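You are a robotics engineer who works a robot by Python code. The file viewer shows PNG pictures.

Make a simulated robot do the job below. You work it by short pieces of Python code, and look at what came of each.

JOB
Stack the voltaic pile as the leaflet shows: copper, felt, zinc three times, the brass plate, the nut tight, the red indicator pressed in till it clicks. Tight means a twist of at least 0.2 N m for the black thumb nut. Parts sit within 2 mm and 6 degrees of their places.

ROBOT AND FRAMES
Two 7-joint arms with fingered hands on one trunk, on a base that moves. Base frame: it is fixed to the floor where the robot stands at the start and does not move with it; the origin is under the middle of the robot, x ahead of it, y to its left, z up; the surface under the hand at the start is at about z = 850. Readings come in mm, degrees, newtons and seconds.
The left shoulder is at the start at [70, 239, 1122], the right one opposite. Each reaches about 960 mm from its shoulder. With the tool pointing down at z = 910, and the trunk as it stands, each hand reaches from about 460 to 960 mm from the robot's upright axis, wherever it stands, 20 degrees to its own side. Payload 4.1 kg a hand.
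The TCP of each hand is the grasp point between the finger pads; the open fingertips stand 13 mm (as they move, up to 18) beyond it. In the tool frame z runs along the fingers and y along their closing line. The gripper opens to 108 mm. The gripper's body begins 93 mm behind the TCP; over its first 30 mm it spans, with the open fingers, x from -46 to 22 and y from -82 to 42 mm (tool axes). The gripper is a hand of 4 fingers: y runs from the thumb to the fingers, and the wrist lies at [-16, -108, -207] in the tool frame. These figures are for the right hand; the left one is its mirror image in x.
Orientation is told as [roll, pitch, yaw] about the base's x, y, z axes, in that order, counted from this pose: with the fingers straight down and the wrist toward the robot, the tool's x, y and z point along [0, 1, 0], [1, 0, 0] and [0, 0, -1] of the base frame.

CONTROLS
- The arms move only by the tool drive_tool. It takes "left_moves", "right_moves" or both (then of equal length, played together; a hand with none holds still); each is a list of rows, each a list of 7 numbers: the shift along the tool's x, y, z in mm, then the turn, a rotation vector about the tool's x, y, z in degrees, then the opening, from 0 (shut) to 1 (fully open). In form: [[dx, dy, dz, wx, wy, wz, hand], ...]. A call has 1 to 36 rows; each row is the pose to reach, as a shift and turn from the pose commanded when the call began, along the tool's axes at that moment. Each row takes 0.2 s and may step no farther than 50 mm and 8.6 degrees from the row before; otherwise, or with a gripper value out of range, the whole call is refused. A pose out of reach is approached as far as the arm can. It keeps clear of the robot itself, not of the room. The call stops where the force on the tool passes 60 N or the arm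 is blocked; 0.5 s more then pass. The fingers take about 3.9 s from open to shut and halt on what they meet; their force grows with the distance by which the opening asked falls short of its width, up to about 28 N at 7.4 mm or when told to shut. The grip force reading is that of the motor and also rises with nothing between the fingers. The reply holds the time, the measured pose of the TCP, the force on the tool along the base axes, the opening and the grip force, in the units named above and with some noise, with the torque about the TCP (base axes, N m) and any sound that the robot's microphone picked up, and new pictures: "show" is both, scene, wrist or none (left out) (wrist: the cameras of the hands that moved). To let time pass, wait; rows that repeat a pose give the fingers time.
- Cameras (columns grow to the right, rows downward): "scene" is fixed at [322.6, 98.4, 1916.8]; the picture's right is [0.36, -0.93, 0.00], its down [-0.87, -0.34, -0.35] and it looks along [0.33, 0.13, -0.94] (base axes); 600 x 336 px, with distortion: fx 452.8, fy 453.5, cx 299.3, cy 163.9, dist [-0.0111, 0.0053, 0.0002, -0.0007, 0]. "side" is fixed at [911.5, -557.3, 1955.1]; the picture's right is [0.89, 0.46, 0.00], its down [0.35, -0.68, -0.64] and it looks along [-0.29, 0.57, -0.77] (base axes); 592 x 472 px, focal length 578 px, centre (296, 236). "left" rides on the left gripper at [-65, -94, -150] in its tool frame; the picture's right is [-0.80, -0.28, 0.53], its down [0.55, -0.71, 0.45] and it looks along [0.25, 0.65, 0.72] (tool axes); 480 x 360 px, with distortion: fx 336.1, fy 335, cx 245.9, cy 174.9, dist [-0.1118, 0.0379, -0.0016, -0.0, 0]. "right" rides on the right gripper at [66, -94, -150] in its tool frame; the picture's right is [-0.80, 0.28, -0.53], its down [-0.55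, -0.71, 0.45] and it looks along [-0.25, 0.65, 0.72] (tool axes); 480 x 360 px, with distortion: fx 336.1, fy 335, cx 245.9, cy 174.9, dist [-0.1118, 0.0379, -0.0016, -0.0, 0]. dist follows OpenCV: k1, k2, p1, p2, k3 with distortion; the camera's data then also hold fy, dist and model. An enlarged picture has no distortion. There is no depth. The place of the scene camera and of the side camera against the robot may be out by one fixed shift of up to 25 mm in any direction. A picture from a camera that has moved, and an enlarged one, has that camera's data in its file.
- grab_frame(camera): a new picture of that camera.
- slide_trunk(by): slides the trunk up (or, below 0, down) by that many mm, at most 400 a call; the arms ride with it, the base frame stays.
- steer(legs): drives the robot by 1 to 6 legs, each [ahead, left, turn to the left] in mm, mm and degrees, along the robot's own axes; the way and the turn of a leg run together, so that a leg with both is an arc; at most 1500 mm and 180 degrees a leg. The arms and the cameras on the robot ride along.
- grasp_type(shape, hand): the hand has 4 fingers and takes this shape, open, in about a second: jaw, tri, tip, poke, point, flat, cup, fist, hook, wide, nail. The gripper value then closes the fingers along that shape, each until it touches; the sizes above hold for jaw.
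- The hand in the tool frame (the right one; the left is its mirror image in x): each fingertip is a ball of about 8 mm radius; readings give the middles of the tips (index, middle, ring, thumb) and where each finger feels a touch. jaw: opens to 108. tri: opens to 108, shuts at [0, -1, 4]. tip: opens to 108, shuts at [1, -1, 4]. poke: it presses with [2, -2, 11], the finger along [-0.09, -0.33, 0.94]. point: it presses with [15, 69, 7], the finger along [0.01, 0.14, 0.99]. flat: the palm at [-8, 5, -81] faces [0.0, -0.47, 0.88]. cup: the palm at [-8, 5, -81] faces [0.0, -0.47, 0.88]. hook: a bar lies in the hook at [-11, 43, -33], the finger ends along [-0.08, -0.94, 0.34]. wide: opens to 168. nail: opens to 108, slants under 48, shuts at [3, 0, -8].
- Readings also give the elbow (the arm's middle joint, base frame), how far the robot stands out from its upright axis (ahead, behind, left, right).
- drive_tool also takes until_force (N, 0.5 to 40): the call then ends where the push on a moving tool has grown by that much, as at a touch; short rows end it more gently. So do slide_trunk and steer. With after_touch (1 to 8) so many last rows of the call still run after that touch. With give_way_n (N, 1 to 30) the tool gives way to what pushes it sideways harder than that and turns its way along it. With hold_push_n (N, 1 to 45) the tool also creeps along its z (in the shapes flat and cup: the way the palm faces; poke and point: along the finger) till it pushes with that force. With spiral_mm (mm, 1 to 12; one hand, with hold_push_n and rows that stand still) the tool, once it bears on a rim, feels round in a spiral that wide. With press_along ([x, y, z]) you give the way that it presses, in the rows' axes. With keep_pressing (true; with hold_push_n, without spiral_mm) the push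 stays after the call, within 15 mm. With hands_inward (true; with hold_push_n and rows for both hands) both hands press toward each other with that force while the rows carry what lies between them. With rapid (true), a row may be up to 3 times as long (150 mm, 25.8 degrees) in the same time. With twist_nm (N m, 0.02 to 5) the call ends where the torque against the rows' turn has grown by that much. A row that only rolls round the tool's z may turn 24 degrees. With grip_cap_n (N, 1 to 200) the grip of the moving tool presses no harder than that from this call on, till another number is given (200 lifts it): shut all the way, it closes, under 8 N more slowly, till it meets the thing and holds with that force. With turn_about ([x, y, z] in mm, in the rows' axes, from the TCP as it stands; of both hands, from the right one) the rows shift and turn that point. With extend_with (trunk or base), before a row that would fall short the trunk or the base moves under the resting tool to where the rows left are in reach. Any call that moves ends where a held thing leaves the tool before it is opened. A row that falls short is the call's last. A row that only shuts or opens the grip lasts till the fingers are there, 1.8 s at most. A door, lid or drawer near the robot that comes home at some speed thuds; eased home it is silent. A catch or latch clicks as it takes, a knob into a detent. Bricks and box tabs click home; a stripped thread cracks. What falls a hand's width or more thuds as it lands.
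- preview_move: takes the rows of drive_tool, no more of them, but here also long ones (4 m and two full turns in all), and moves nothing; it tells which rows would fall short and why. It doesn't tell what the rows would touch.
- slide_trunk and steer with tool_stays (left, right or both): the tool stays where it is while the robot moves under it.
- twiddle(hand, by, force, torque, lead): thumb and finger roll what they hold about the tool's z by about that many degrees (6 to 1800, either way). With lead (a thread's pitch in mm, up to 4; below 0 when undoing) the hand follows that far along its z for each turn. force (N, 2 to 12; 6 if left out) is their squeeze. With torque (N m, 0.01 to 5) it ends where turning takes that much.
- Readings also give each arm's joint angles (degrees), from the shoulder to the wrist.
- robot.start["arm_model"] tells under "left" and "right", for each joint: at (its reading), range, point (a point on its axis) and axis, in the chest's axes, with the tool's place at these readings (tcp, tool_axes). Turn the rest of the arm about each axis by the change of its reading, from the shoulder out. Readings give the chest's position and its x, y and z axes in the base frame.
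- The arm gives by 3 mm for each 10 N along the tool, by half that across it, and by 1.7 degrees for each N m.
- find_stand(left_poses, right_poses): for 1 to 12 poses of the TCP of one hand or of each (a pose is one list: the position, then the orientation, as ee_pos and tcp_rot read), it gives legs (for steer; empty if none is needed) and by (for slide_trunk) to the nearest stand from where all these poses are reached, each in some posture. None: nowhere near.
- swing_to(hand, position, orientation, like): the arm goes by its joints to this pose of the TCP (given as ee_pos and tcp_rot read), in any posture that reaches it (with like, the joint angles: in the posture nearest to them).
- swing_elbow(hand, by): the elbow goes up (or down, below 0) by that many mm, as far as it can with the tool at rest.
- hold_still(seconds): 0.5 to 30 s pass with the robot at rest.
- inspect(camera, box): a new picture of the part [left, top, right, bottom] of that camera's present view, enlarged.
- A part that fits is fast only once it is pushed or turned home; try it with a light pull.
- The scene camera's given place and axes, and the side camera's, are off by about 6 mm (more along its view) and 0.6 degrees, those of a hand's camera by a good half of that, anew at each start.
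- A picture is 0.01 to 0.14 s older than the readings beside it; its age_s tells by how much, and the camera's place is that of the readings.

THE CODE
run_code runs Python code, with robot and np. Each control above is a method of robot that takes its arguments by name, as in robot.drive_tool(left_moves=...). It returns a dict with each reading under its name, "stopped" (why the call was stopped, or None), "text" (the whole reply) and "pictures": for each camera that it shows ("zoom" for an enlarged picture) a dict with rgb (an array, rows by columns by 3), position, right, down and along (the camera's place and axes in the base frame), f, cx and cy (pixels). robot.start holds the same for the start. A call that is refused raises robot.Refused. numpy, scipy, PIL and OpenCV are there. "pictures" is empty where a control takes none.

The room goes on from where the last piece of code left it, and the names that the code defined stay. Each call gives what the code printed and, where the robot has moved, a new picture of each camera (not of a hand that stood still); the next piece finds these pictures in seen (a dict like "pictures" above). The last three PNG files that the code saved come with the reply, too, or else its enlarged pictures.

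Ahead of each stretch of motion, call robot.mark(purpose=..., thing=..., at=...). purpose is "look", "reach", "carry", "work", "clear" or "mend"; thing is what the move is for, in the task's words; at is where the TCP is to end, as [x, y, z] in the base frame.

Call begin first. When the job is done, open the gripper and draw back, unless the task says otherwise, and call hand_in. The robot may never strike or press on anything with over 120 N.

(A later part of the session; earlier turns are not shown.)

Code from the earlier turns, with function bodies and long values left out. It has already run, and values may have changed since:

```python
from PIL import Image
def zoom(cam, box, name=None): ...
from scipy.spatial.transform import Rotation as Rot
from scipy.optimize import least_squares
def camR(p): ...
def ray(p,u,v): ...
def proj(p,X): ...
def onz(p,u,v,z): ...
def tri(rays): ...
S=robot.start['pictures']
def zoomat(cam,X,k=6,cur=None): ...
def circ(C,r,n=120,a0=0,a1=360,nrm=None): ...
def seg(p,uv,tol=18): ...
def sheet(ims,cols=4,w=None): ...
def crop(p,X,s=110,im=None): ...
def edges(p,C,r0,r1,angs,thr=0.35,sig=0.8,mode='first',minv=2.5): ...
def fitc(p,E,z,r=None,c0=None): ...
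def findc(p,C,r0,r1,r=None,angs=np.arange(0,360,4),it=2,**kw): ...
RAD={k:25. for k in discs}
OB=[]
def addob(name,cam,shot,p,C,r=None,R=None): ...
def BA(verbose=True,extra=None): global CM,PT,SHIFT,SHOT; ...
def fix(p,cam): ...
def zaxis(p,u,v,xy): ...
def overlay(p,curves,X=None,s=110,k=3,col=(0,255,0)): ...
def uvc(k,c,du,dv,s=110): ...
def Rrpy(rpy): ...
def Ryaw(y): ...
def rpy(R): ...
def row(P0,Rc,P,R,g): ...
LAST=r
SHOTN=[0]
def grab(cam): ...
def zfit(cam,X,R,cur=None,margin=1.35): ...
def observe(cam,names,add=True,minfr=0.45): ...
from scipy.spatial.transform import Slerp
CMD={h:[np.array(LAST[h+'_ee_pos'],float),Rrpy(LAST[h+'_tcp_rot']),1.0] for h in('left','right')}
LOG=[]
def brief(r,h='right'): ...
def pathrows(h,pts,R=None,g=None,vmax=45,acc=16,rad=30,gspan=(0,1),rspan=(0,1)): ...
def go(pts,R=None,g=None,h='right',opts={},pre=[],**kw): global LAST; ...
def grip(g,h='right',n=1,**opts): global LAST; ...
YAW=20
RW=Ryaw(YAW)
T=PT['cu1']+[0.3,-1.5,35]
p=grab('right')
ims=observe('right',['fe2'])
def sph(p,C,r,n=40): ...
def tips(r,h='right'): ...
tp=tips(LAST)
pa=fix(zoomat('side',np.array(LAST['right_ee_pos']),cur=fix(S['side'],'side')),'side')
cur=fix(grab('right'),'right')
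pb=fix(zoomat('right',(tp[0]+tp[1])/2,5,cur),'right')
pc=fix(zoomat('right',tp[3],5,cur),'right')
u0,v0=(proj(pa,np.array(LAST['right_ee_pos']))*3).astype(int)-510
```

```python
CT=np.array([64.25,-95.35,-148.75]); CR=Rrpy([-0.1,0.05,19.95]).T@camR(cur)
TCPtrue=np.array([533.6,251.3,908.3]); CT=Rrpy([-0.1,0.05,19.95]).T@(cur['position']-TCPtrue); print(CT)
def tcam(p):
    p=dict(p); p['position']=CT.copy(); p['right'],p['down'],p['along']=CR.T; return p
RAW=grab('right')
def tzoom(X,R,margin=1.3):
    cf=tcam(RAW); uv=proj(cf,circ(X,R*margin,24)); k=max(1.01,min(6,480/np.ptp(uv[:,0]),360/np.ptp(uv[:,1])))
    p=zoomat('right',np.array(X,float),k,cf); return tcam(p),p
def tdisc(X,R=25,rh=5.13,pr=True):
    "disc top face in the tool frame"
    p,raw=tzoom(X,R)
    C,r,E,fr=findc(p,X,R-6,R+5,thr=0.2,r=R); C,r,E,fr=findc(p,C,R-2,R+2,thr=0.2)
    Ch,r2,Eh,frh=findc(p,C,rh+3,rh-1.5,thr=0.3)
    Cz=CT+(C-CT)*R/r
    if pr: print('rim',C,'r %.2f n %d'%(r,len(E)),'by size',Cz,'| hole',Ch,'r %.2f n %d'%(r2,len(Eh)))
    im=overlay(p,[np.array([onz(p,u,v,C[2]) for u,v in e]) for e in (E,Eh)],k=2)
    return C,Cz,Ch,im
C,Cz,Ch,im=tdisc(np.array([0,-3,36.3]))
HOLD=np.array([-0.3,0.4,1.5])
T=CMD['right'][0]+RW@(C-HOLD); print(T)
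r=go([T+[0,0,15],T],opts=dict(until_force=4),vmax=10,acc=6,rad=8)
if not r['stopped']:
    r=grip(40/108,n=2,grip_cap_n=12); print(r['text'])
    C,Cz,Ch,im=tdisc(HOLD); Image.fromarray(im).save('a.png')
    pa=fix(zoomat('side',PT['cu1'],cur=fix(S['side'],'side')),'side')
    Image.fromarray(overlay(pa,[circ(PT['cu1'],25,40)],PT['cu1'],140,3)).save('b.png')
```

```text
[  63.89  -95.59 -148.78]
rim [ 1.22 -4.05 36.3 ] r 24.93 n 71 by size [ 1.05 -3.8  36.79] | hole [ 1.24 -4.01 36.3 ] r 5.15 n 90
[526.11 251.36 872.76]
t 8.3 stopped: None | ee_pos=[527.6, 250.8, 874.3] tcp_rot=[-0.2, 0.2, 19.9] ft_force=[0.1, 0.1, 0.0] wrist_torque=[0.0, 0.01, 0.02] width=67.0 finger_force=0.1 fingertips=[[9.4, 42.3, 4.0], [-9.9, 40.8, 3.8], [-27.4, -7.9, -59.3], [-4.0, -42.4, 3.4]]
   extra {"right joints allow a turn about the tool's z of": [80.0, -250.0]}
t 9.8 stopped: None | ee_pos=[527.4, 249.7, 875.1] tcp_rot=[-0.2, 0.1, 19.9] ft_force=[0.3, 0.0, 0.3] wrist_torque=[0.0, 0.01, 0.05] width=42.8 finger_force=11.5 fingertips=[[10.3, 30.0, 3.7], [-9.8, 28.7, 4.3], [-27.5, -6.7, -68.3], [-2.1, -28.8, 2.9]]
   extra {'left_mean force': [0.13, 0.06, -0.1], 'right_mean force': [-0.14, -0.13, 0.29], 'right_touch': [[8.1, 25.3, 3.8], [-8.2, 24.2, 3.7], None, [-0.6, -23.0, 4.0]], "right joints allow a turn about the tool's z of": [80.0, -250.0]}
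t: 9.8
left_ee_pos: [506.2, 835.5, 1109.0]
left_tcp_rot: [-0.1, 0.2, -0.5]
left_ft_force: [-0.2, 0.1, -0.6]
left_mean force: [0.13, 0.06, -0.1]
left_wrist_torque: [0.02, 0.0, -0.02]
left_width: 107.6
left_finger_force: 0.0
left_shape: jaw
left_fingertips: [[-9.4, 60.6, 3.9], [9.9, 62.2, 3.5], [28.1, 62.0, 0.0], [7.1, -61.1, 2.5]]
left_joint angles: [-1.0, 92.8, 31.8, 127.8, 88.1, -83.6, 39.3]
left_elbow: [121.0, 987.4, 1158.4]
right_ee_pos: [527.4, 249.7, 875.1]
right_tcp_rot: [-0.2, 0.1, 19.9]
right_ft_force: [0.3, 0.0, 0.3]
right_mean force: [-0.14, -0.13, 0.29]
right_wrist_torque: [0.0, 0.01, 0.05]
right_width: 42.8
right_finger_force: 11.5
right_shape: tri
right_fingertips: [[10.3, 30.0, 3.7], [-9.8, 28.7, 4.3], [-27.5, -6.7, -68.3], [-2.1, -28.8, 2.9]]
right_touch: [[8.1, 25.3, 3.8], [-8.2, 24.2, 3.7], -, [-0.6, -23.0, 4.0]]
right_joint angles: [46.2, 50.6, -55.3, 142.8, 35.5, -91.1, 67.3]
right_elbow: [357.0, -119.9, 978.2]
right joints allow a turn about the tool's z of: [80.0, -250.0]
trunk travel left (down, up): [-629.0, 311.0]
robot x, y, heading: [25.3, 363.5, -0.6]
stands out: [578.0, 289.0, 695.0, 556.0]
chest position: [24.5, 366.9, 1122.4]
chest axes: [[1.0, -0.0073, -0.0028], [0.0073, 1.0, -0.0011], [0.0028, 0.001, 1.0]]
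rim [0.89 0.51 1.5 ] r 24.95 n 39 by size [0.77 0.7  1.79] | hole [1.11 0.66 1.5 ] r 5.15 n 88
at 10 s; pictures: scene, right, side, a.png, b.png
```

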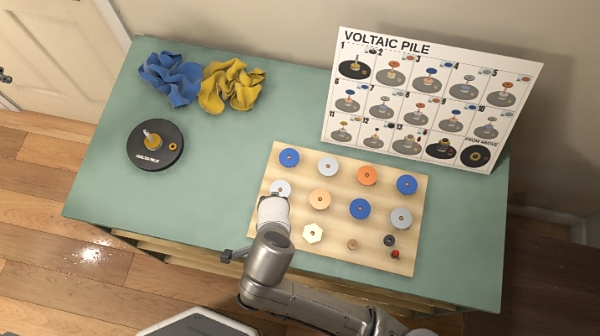

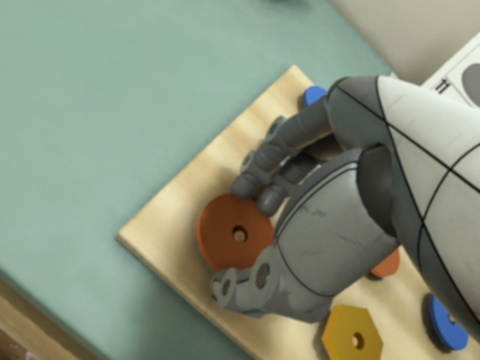

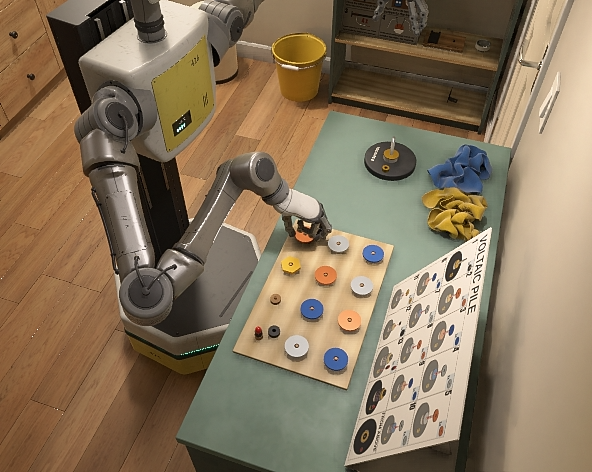

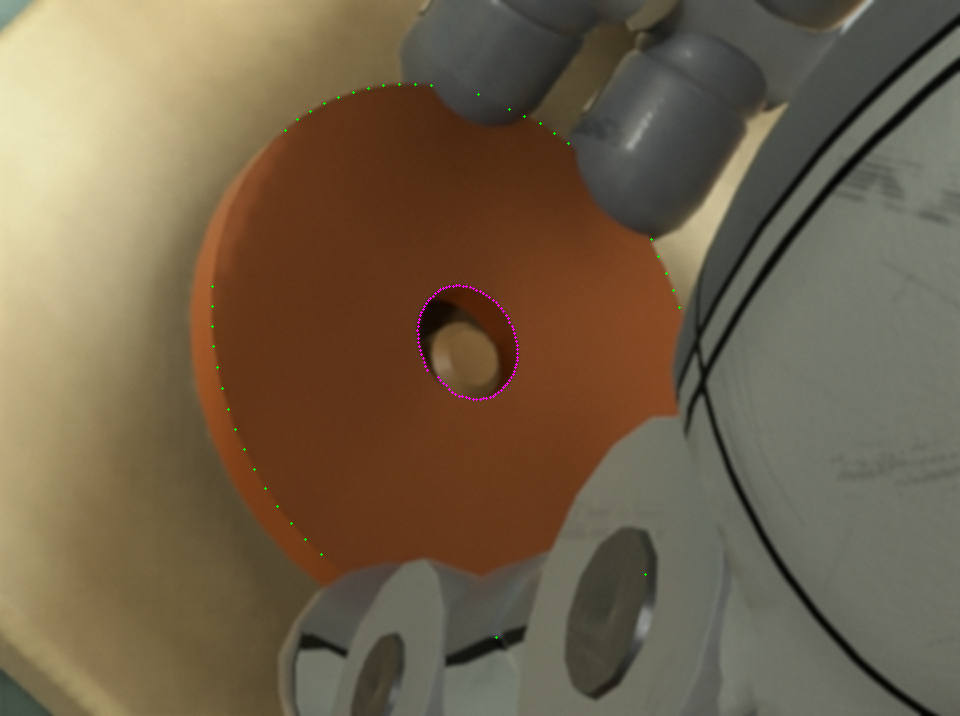

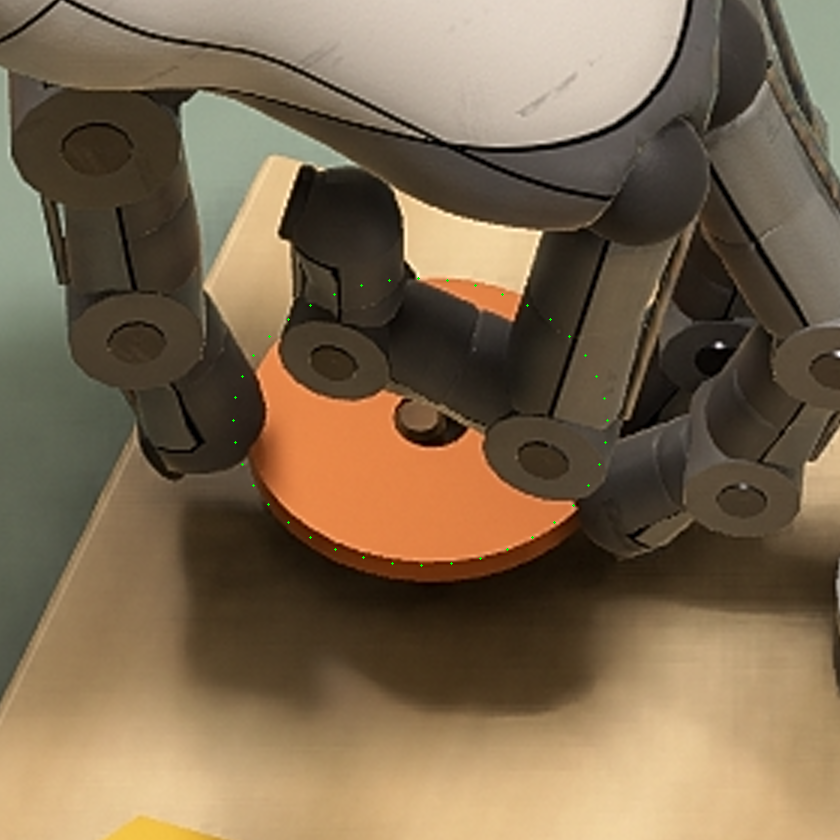

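```python
def edgesN(p,C,nrm,r0,r1,angs,**kw):
    n=np.array(nrm)/np.linalg.norm(nrm); e1=np.cross([0,1.,0],n); e1/=np.linalg.norm(e1); e2=np.cross(n,e1); M=np.array([e1,e2,n])
    q=dict(p); q['position']=M@(p['position']-C)
    for k in('right','down','along'): q[k]=M@p[k]
    return edges(q,np.zeros(3),r0,r1,angs,**kw)
def rays(p,E):
    d=np.c_[(E[:,0]-p['cx'])/p['f'],(E[:,1]-p['cy'])/p.get('fy',p['f']),np.ones(len(E))]@camR(p).T
    return d
def held(X=None,R=25,rh=5.14,angs=None,pr=True):
    X=HOLD if X is None else X
    p,raw=tzoom(X,R)
    C,r2,Eh,frh=findc(p,X,rh+4,rh-2.5,thr=0.3,it=3)
    x=np.r_[C,0,0]; angs=np.arange(-35,140,2) if angs is None else angs
    for w in (3.5,2,1.2):
        n=[x[3],x[4],1]
        E=edgesN(p,x[:3],n,R-w,R+w,angs,thr=0.12,minv=1.5); Eh=edgesN(p,x[:3],n,rh+1.5,rh-1,np.arange(0,360,5),thr=0.3,minv=1.5)
        D=np.r_[rays(p,E),rays(p,Eh)]; rr=np.r_[[R]*len(E),[rh]*len(Eh)]
        def f(x):
            n=np.array([x[3],x[4],1]); Q=CT+D*(((x[:3]-CT)@n)/(D@n))[:,None]
            return np.linalg.norm(Q-x[:3],axis=1)-rr
        x=least_squares(f,x,loss='soft_l1',f_scale=0.1,x_scale=[1,1,1,.02,.02]).x
        x=least_squares(f,x,loss='cauchy',f_scale=0.06,x_scale=[1,1,1,.02,.02]).x
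    ok=np.abs(f(x))<0.2; n=np.array([x[3],x[4],1]); n/=np.linalg.norm(n)
    if pr: print('held',x[:3],'tilt deg',np.degrees(x[3:]),'inl',ok[:len(E)].sum(),ok[len(E):].sum())
    return x[:3],n,overlay(p,[circ(x[:3],R,90,nrm=n),circ(x[:3],rh,30,nrm=n),circ(x[:3]+4*n,R,90,nrm=n)],k=2)
C,n,im=held(); Image.fromarray(im).save('a.png')
```

```text
held [0.29 1.91 3.47] tilt deg [-0.42  0.84] inl 67 68
at 10 s; pictures: a.png
```

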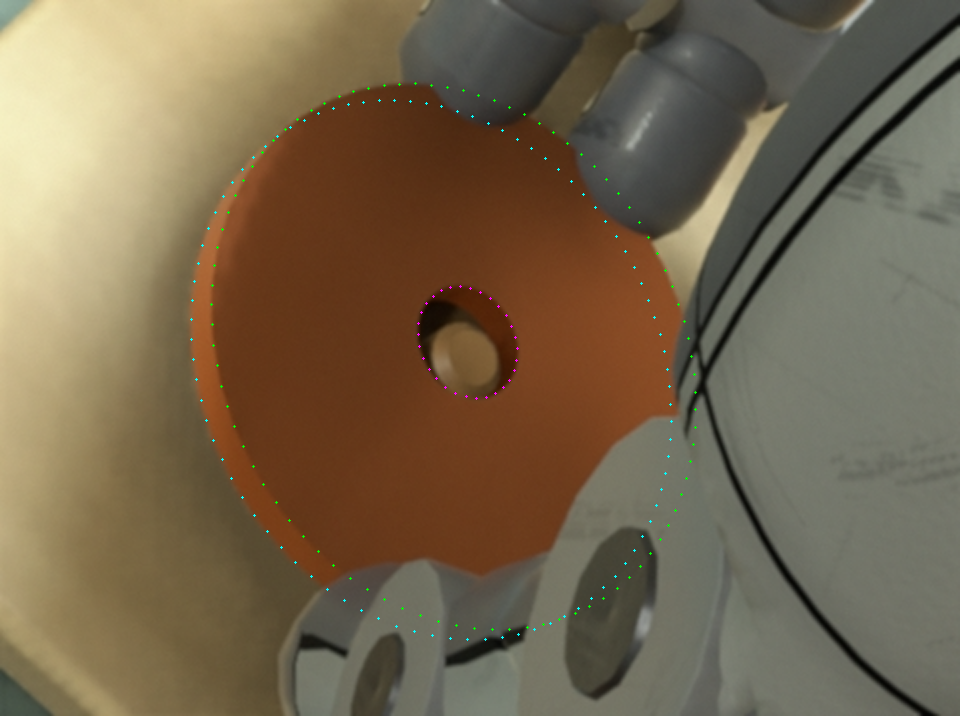

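```python
robot.mark(purpose='carry',thing='first copper disc',at=[614,598,891])
P=CMD['right'][0].copy(); T=np.array([611,598.5,957.])
r=go([P+[0,0,50],[*(T[:2]*0.75+P[:2]*0.25),975],[T[0],T[1],972],T],rad=[30,60,10],acc=12)
C,n,im=held(); ims=observe('right',['collar','sock'])
Image.fromarray(sheet(ims,2)).save('a.png')
ROD=PT['collar']+[0,0,58.1]
def sideview(X,cam='side',s=140,k=3,curves=[]):
    pa=fix(zoomat(cam,np.array(X,float),cur=fix(S[cam],cam)),cam); return pa,overlay(pa,curves,np.array(X,float),s,k)
pa,im=sideview(ROD-[0,0,15]); Image.fromarray(im).save('b.png'); print(r['right_joint angles'])
```

```text
t 11.4 stopped: stopped in row 7 (right hand): the held thing left the tool; the commanded pose is now the measured one | ee_pos=[562.3, 397.2, 953.6] tcp_rot=[-0.5, 0.4, 19.9] ft_force=[0.3, 0.6, 0.6] wrist_torque=[-0.05, -0.04, 0.0] width=39.3 finger_force=0.1 fingertips=[[10.0, 26.7, 4.2], [-9.7, 27.5, 4.6], [-26.7, -7.9, -60.1], [-1.3, -27.0, 3.6]]
   extra {"right joints allow a turn about the tool's z of": [90.0, -240.0], 'stopped in row 7 (right hand)': 'the held thing left the tool; the commanded pose is now the measured one'}
Traceback (most recent call last):
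  File "code21", line 5, in <module>
    C,n,im=held(); ims=observe('right',['collar','sock'])
           ~~~~^^
  File "code20", line 13, in held
    C,r2,Eh,frh=findc(p,X,rh+4,rh-2.5,thr=0.3,it=3)
                ~~~~~^^^^^^^^^^^^^^^^^^^^^^^^^^^^^^
  File "code7", line 29, in findc
    E=edges(p,C,r0,r1,angs,**kw); C,rr,ok=fitc(p,E,C[2],r,C)
                                          ~~~~^^^^^^^^^^^^^^
  File "code7", line 21, in fitc
    r0=np.median(np.linalg.norm(Q-c0,axis=1))
                                ~^~~
ValueError: operands could not be broadcast together with shapes (0,) (2,)
at 11 s; pictures: scene, right, side, 105_zoom.png
```

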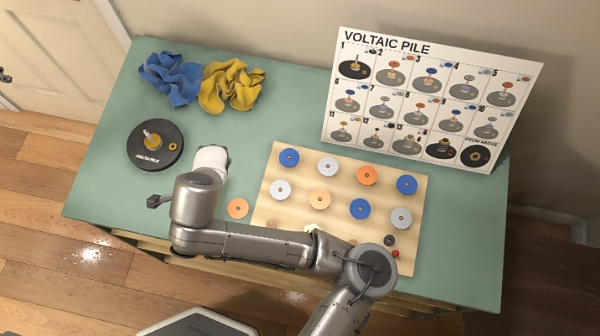

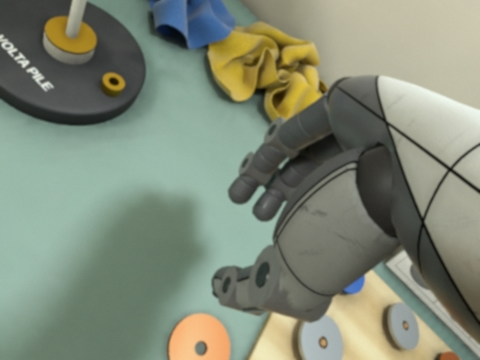

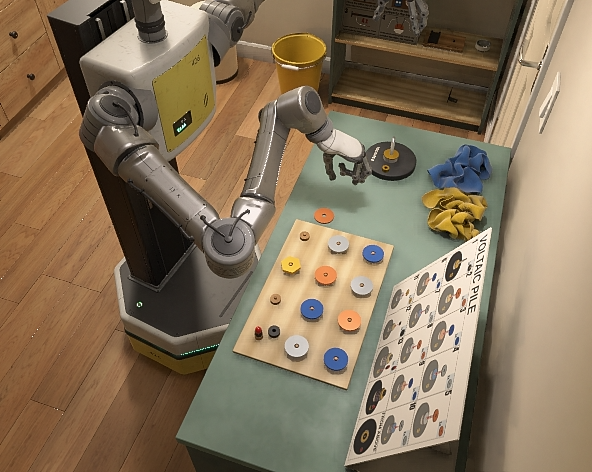

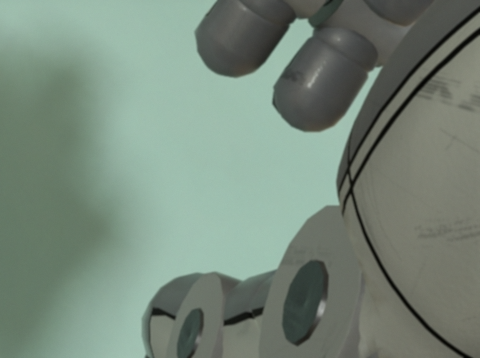

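```python
print(LAST['text'])
CMD['right'][1]=Rrpy(LAST['right_tcp_rot'])
sc,sd=fix(S['scene'],'scene'),fix(S['side'],'side')
X,e=tri([ray(sc,238,209),ray(sd,324,215.5)]); print(X,e)
PT['cuF']=X; RAD['cuF']=25.
ims=observe('scene',['cuF'])+observe('side',['cuF'])+observe('right',['cuF','collar','sock','zn1','zn2'])
Image.fromarray(sheet(ims,3)).save('a.png')
BA()
```

```text
t: 11.4
left_ee_pos: [506.0, 836.7, 1108.3]
left_tcp_rot: [-0.1, 0.2, -0.5]
left_ft_force: [0.0, 0.5, -0.1]
left_wrist_torque: [-0.02, -0.01, 0.04]
left_width: 107.6
left_finger_force: 0.1
left_shape: jaw
left_fingertips: [[-9.4, 60.6, 3.9], [9.9, 62.2, 3.5], [28.1, 62.0, 0.0], [7.1, -61.1, 2.5]]
left_joint angles: [-0.9, 93.0, 31.9, 127.9, 88.2, -83.7, 39.4]
left_elbow: [121.1, 985.8, 1157.1]
right_ee_pos: [562.3, 397.2, 953.6]
right_tcp_rot: [-0.5, 0.4, 19.9]
right_ft_force: [0.3, 0.6, 0.6]
right_wrist_torque: [-0.05, -0.04, 0.0]
right_width: 39.3
right_finger_force: 0.1
right_shape: tri
right_fingertips: [[10.0, 26.7, 4.2], [-9.7, 27.5, 4.6], [-26.7, -7.9, -60.1], [-1.3, -27.0, 3.6]]
right_joint angles: [67.9, 30.9, -58.4, 128.8, 45.0, -101.2, 76.2]
right_elbow: [465.3, 26.6, 1032.9]
right joints allow a turn about the tool's z of: [90.0, -240.0]
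trunk travel left (down, up): [-629.0, 311.0]
robot x, y, heading: [25.3, 363.5, -0.6]
stands out: [610.0, 289.0, 697.0, 405.0]
chest position: [26.0, 370.1, 1122.9]
chest axes: [[1.0, -0.0076, -0.0034], [0.0076, 1.0, -0.003], [0.0034, 0.003, 1.0]]
stopped in row 7 (right hand): the held thing left the tool; the commanded pose is now the measured one
[538.83 340.73 853.66] [0.4, 0.4]
cuF scene dev [1.26 0.12] r 25.03 fr 1.00
cuF side dev [0.4  0.88] r 25.05 fr 1.00
cuF right dev [1.07 4.77] r 25.10 fr 0.61
collar right dev [-0.41  4.13] r 19.90 fr 0.91
sock right dev [-1.35  0.99] r 7.86 fr 0.20
zn1 right dev [-0.93  5.72] r 24.92 fr 0.52
zn2 right dev [-1.37  5.85] r 24.89 fr 0.98
cost 41.42775112319411 233
collar [613.66 600.91 882.6 ]
cu1 [527.7  252.22 871.94]
cu2 [623.97 166.43 872.03]
cu3 [720.09  81.59 872.12]
cuF [537.73 342.2  854.42]
fe1 [696.44 273.16 871.91]
fe2 [635.79  71.15 871.98]
fe3 [731.99 -14.72 872.16]
sock [618.85 549.08 878.7 ]
zn1 [612.09 262.74 871.89]
zn2 [708.3  176.88 872.09]
zn3 [647.64 -25.15 872.24]
scene [ 1.71 -0.89  1.18 -0.01 -0.24  0.14]
side [-0.4  -0.89  4.34 -0.15  0.06  0.07]
left [-0.98  1.8  -1.41 -0.07  0.18 -0.21]
right [-0.25  1.51 -1.02 -0.29  0.15 -0.08]
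shift [  4.92   3.58 -15.98]
('left', 0) [-0.02  0.04 -0.01 -0.01  0.01 -0.01]
('right', 0) [ 0.05  0.1   0.18 -0.03  0.06  0.  ]
('right', 2) [-0.34 -0.1   0.05  0.05 -0.15  0.04]
('right', 3) [-0.39 -0.94 -0.05  0.06 -0.02  0.03]
('right', 6) [ 1.82  1.22 -0.2  -0.14  0.09 -0.08]
at 11 s; pictures: a.png
```

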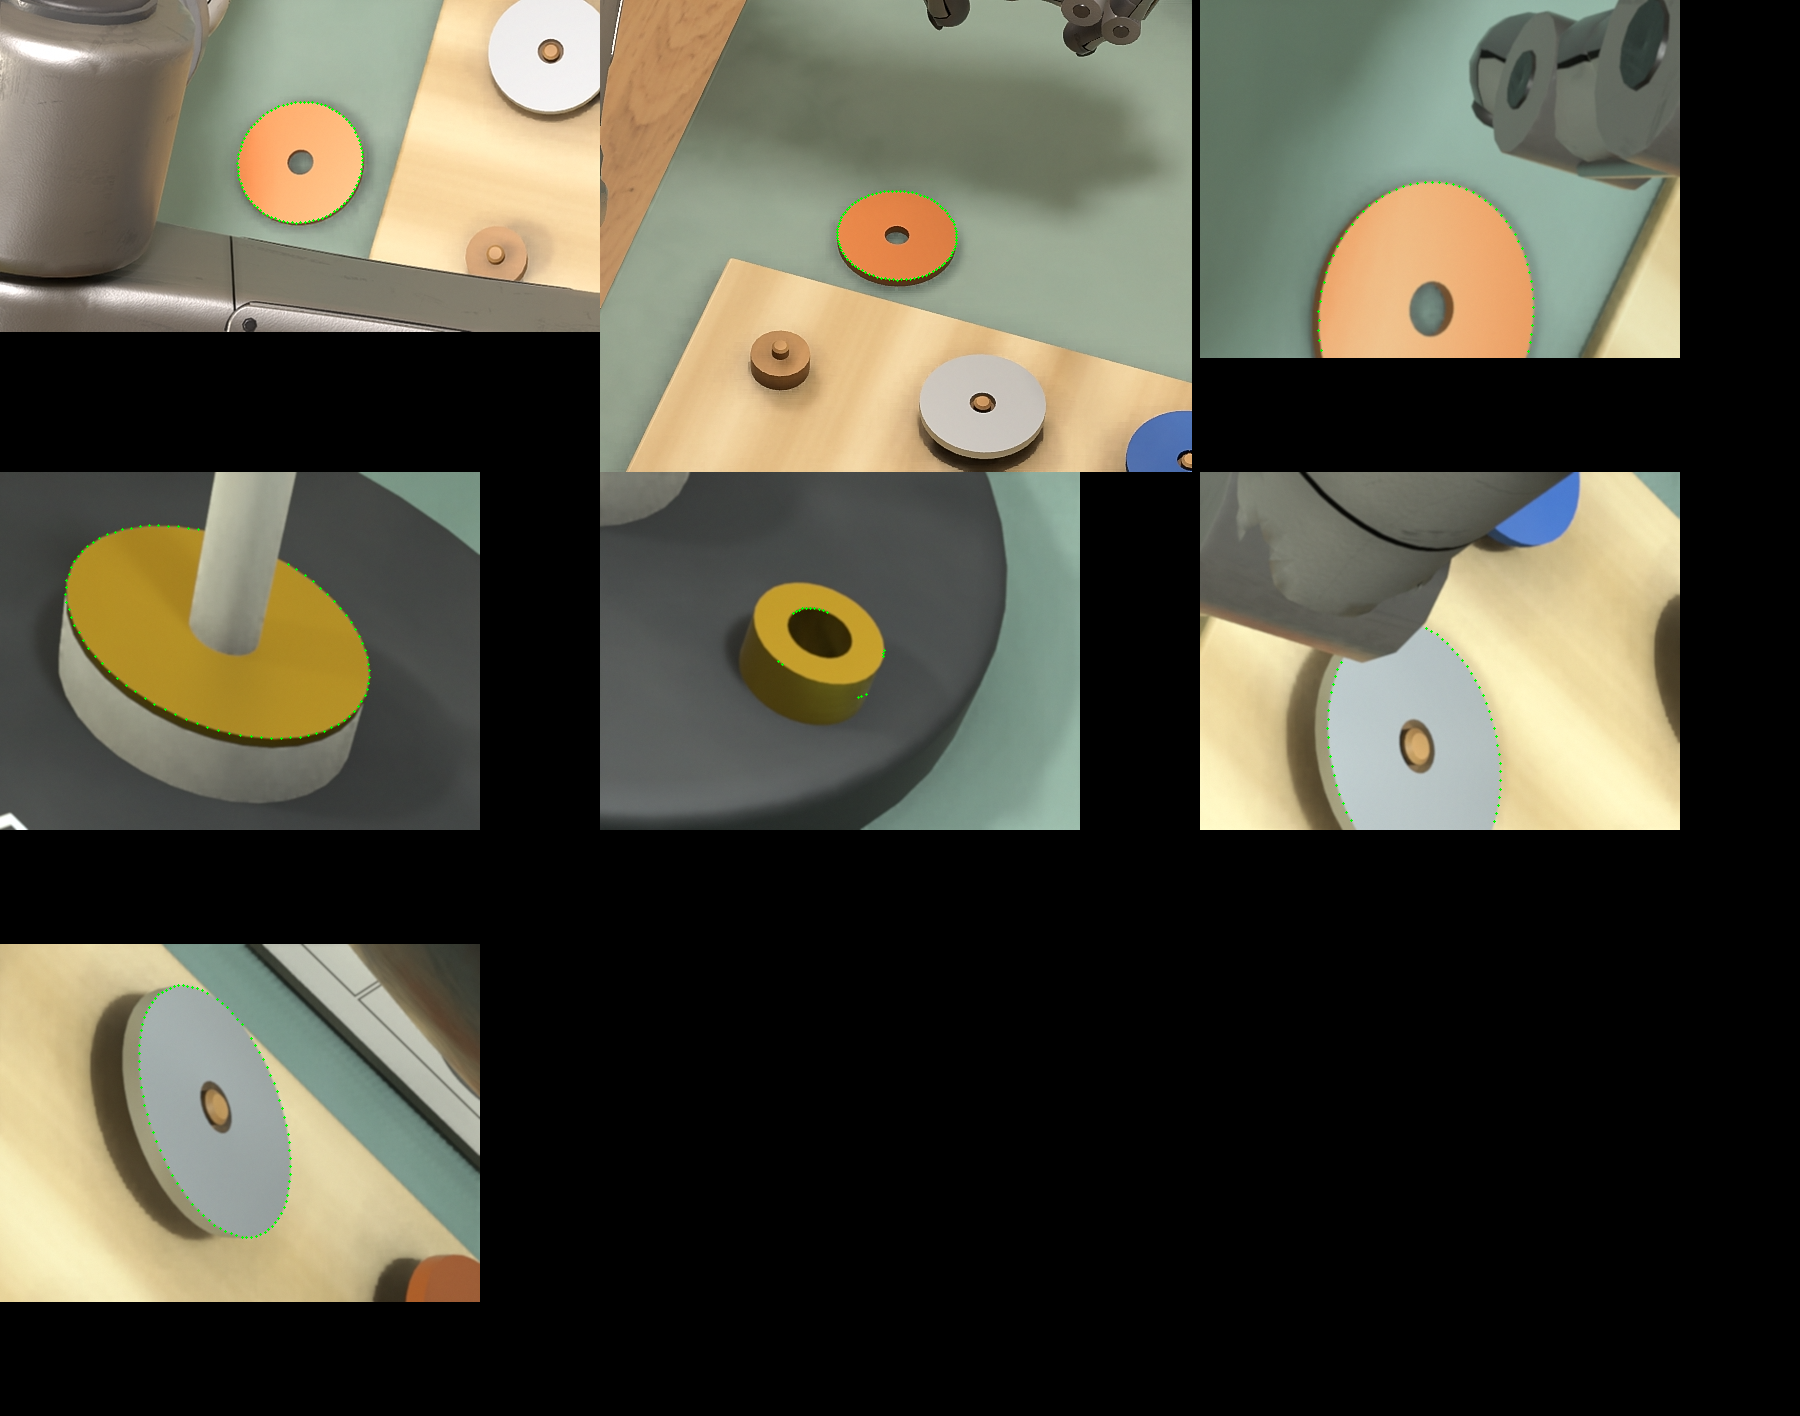

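```python
OB6=[o for o in OB if o['cam']=='right' and o['shot']==6]; OB[:]=[o for o in OB if not(o['cam']=='right' and o['shot']==6)]
BA(False); print(PT['cuF'],PT['cu2'],PT['collar']); ROD=PT['collar']+[0,0,58.1]
def locate(names):
    "true TCP pose from discs seen by the hand camera (orientation from readings)"
    Rm=CMD['right'][1]; out=[]
    for k in names:
        X=Rm.T@(PT[k]-np.array(LAST['right_ee_pos'])); R=RAD[k]; p,raw=tzoom(X,R,1.5)
        C,r,E,fr=findc(p,X,R-min(8,R*.3),R+7,thr=0.2,r=R,it=3); C,r,E,fr=findc(p,C,R-2,R+2,thr=0.2)
        Cz=CT+(C-CT)*R/r; print(k,'tcp',PT[k]-Rm@C,'by size',PT[k]-Rm@Cz,len(E)); out.append(PT[k]-Rm@Cz)
    return np.mean(out,0)
Pt=locate(['collar','zn2'])
T=PT['cu2']+[-2,-1,30]-(Pt-CMD['right'][0])*[1,1,0]
robot.mark(purpose='reach',thing='first copper disc',at=[*map(float,PT['cu2'])])
r=go([T+[0,0,25],T],Rrpy([0,0,YAW]),66/108,gspan=(0,0.4))
X=RW.T@(PT['cu2']-np.array(LAST['right_ee_pos']))
C,Cz,Ch,im=tdisc(X); Image.fromarray(im).save('a.png')
C,n,im=held(C,angs=np.arange(0,360,3))
```

```text
[539.78 340.49 855.06] [626.08 165.05 872.09] [615.6  599.13 883.18]
collar tcp [564.6  394.68 953.62] by size [565.29 395.44 952.67] 83
zn2 tcp [563.99 394.18 953.63] by size [562.37 395.74 955.08] 82
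t 13.4 stopped: None | ee_pos=[622.3, 165.7, 900.4] tcp_rot=[0.2, 0.0, 20.1] ft_force=[-0.2, 0.1, -0.3] wrist_torque=[-0.01, 0.01, 0.0] width=63.5 finger_force=0.1 fingertips=[[10.6, 39.9, 4.3], [-10.2, 39.8, 3.7], [-26.7, -7.9, -60.1], [-4.2, -40.1, 3.1]]
   extra {"right joints allow a turn about the tool's z of": [110.0, -220.0]}
rim [-0.95  0.2  28.31] r 24.75 n 81 by size [-1.6   1.16 30.1 ] | hole [-0.92  0.27 28.31] r 5.10 n 90
held [-1.62  1.32 30.28] tilt deg [-0.55 -0.23] inl 108 72
at 13 s; pictures: scene, right, side, a.png
```

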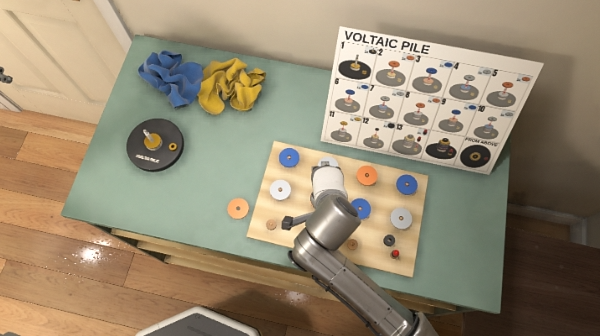

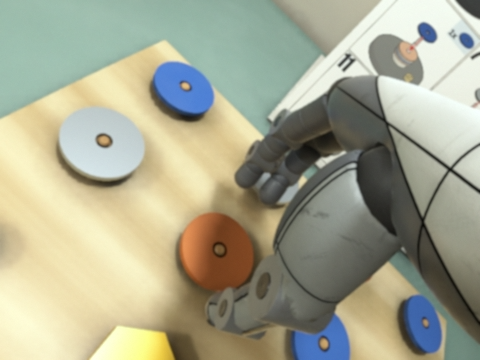

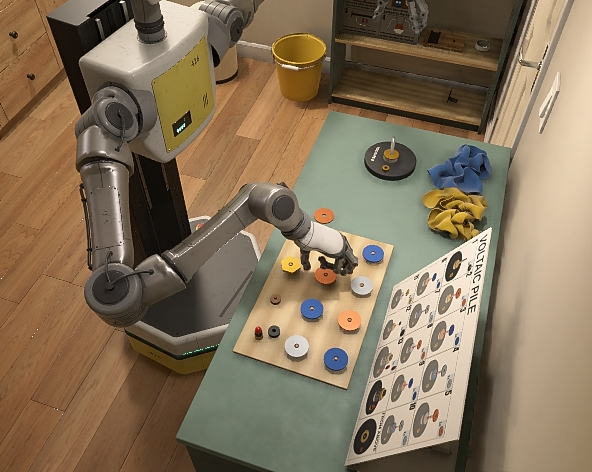

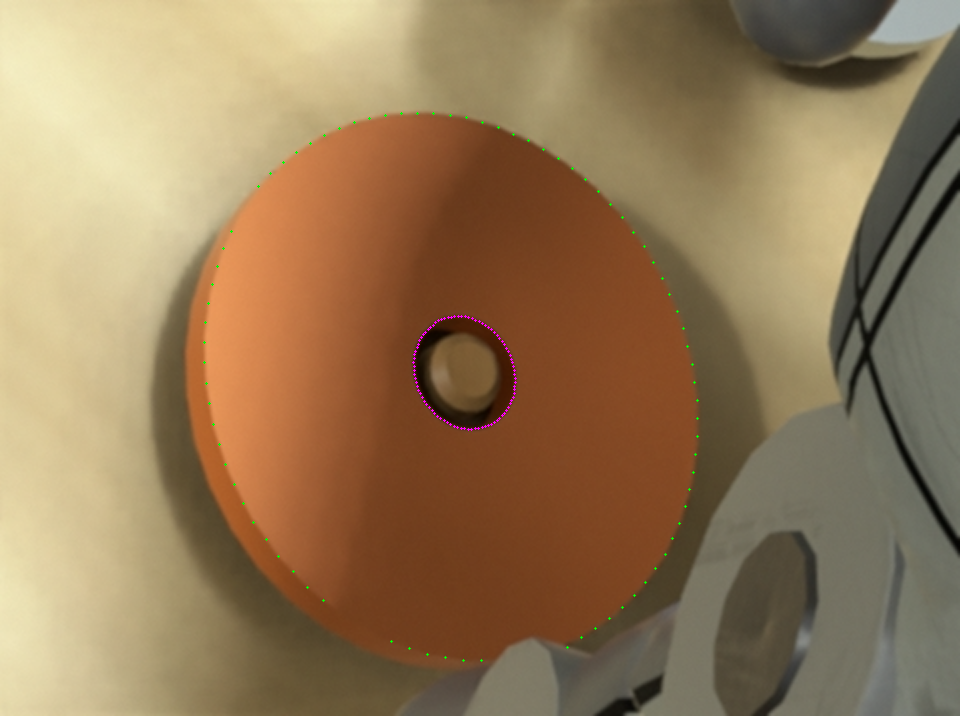

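```python
def steps(pts,h='right',g=None,R=None,**opts):
    global LAST
    P0,Rc,g0=CMD[h]; g=g0 if g is None else g; R=Rc if R is None else R
    r=robot.drive_tool(**{h+'_moves':[row(P0,Rc,p,R,g) for p in pts]},**opts); LAST=r; LOG.append(r); brief(r,h)
    CMD[h]=[np.array(r[h+'_ee_pos'] if r['stopped'] else pts[-1],float),R,g]
    return r
HOLD=np.array([0.2,1.3,0.5])
T=CMD['right'][0]+RW@(C-HOLD); print(T)
r=steps([T+[0,0,z] for z in (25,20,15,10,6,3,1.5,0.7,0,-0.7,-1.4,-2.1,-2.8)],until_force=1.5)
C,n,im=held(); Image.fromarray(im).save('a.png')
pa,im=sideview(PT['cu2']); Image.fromarray(im).save('b.png')
```

```text
[623.19 163.95 872.31]
t 16.6 stopped: stopped in row 13 (right hand): the force on the tool changed by as much as was asked; the commanded pose now lies on the row's line, as far along as the tool got | ee_pos=[624.2, 163.1, 871.3] tcp_rot=[0.1, -0.1, 20.1] ft_force=[-0.2, 0.3, 0.5] wrist_torque=[0.02, 0.01, -0.01] width=63.5 finger_force=0.1 fingertips=[[10.6, 39.9, 4.3], [-10.2, 39.8, 3.7], [-26.7, -7.9, -60.1], [-4.2, -40.1, 3.1]]
   extra {"right joints allow a turn about the tool's z of": [110.0, -220.0], 'stopped in row 13 (right hand)': "the force on the tool changed by as much as was asked; the commanded pose now lies on the row's line, as far along as the tool got"}
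held [ 0.19 -0.47  0.26] tilt deg [-0.55 -0.33] inl 83 72
Traceback (most recent call last):
  File "code24", line 12, in <module>
    pa,im=sideview(PT['cu2']); Image.fromarray(im).save('b.png')
          ^^^^^^^^
NameError: name 'sideview' is not defined
at 17 s; pictures: scene, right, side, a.png
```

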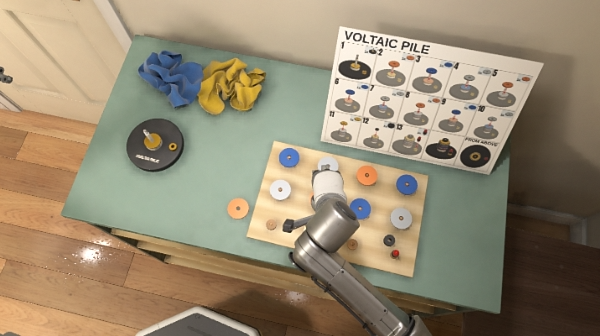

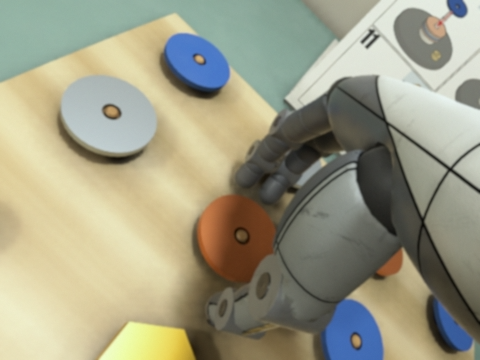

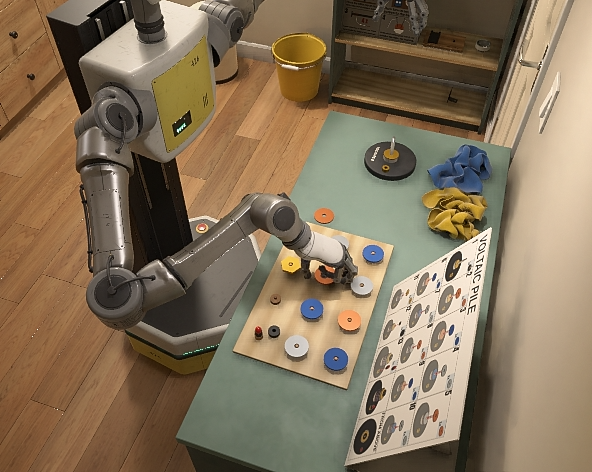

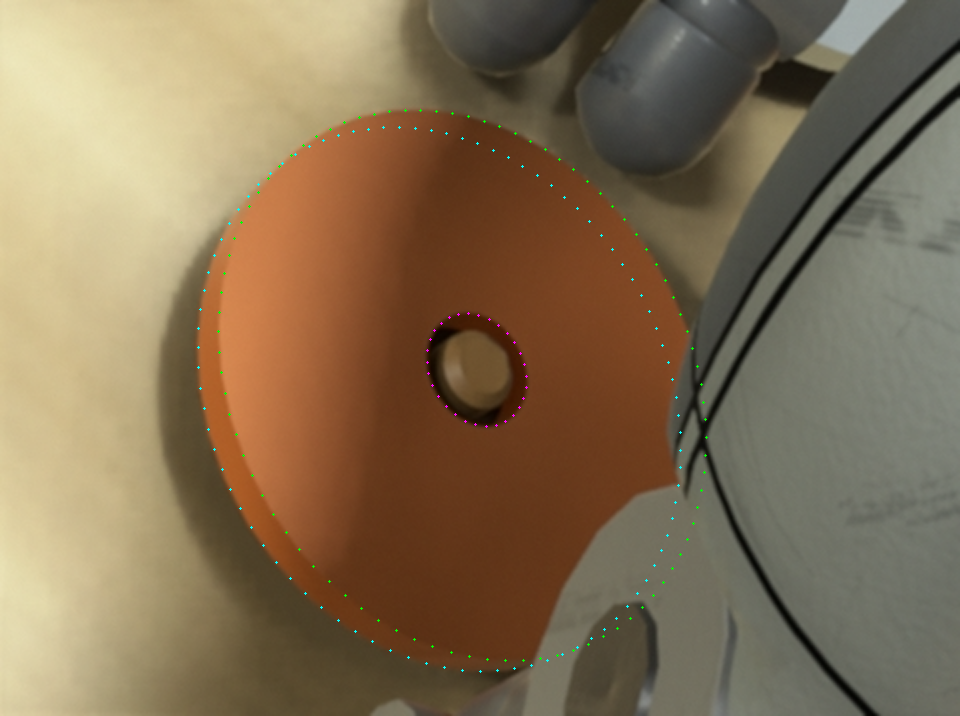

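```python
def sideview(X,cam='side',s=140,k=3,curves=[]):
    pa=fix(zoomat(cam,np.array(X,float),cur=fix(S[cam],cam)),cam); return pa,overlay(pa,curves,np.array(X,float),s,k)
T=CMD['right'][0]+RW@np.array([0,-1.5,0])
r=steps([T,T],g=40/108,grip_cap_n=8)
C,n,im=held(); Image.fromarray(im).save('a.png')
pa,im=sideview(PT['cu2']); Image.fromarray(im).save('b.png')
```

```text
t 17.4 stopped: None | ee_pos=[620.7, 163.5, 871.9] tcp_rot=[0.1, -0.1, 20.1] ft_force=[1.1, -0.9, 0.1] wrist_torque=[0.02, 0.0, 0.01] width=45.5 finger_force=6.3 fingertips=[[9.1, 29.9, 4.5], [-10.0, 29.1, 5.4], [-26.7, -7.9, -60.1], [-2.8, -31.6, 3.6]]
   extra {'right_touch': [[7.1, 23.7, 4.4], [-11.0, 24.5, 7.7], None, [-1.7, -24.0, 2.8]], "right joints allow a turn about the tool's z of": [110.0, -220.0]}
held [0.76 1.03 0.16] tilt deg [-0.47 -0.29] inl 77 72
at 17 s; pictures: scene, right, side, a.png, b.png
```

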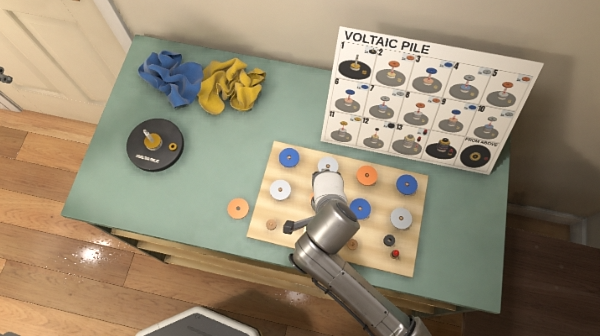

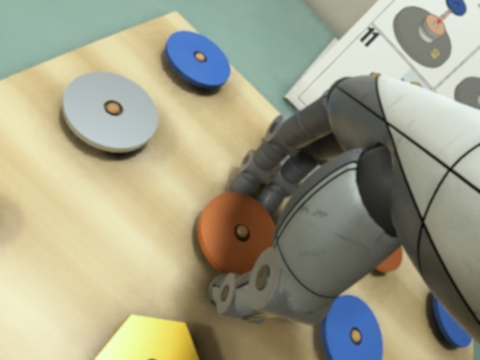

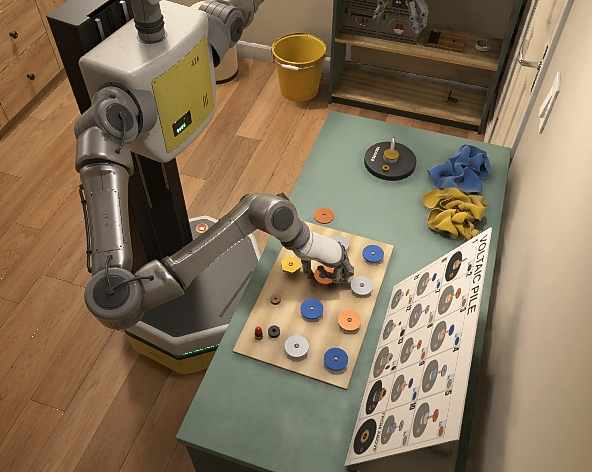

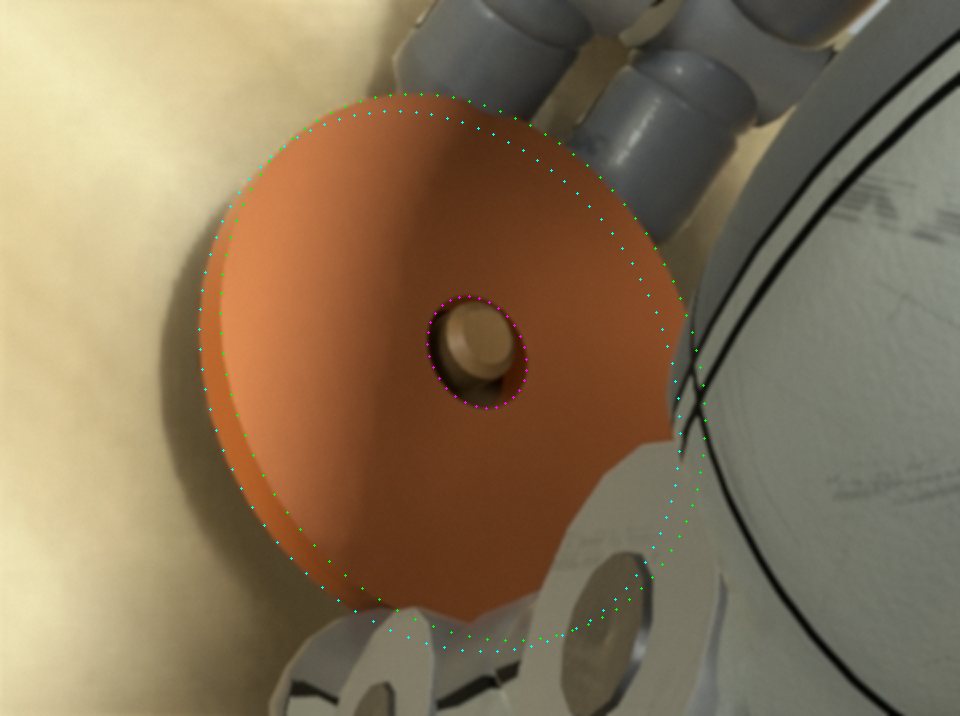

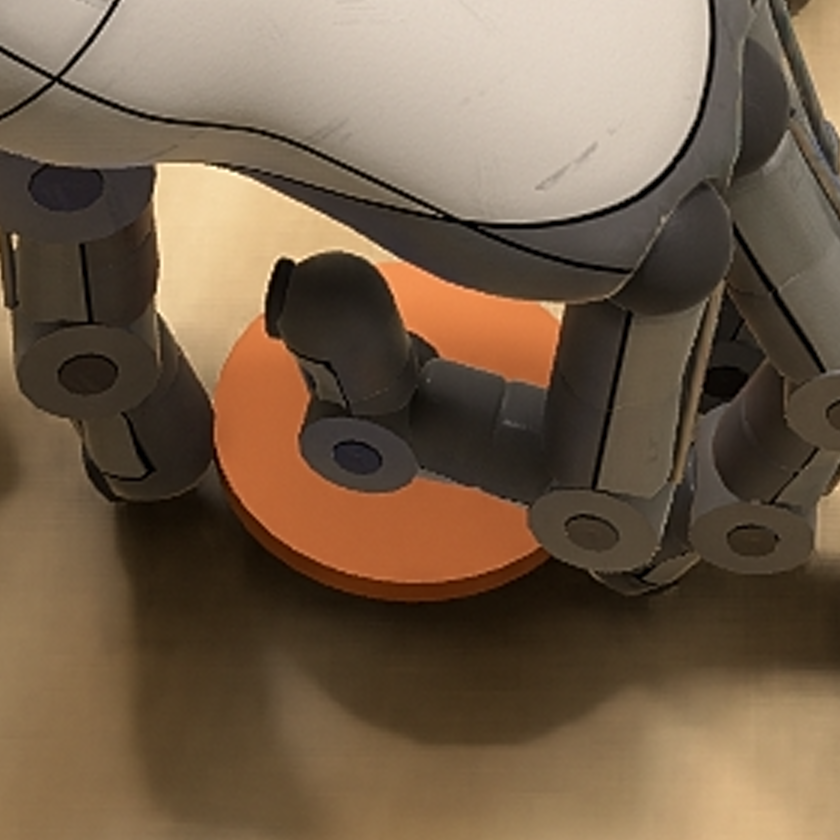

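```python
robot.mark(purpose='carry',thing='first copper disc',at=[614,598,888])
P=CMD['right'][0].copy()
r=steps([P+[0.6,0,z] for z in (1.5,4,8,12,15)])
C,n,im=held(); Image.fromarray(im).save('a.png')
pa,im=sideview(PT['cu2']+[0,0,15]); Image.fromarray(im).save('b.png')
```

```text
t 18.9 stopped: None | ee_pos=[621.5, 163.8, 886.7] tcp_rot=[0.1, 0.0, 20.1] ft_force=[0.1, 0.2, -1.0] wrist_torque=[0.0, -0.02, 0.01] width=41.6 finger_force=6.5 fingertips=[[10.3, 28.4, 4.3], [-9.2, 26.6, 4.3], [-27.1, -3.8, -71.3], [-2.3, -29.9, 2.4]]
   extra {'right_touch': [[8.0, 22.6, 5.0], [-7.8, 20.4, 4.2], None, [-0.2, -23.1, 3.3]], "right joints allow a turn about the tool's z of": [110.0, -220.0]}
held [2.7  0.19 0.68] tilt deg [-1.65 -1.12] inl 68 65
at 19 s; pictures: scene, right, side, a.png, b.png
```

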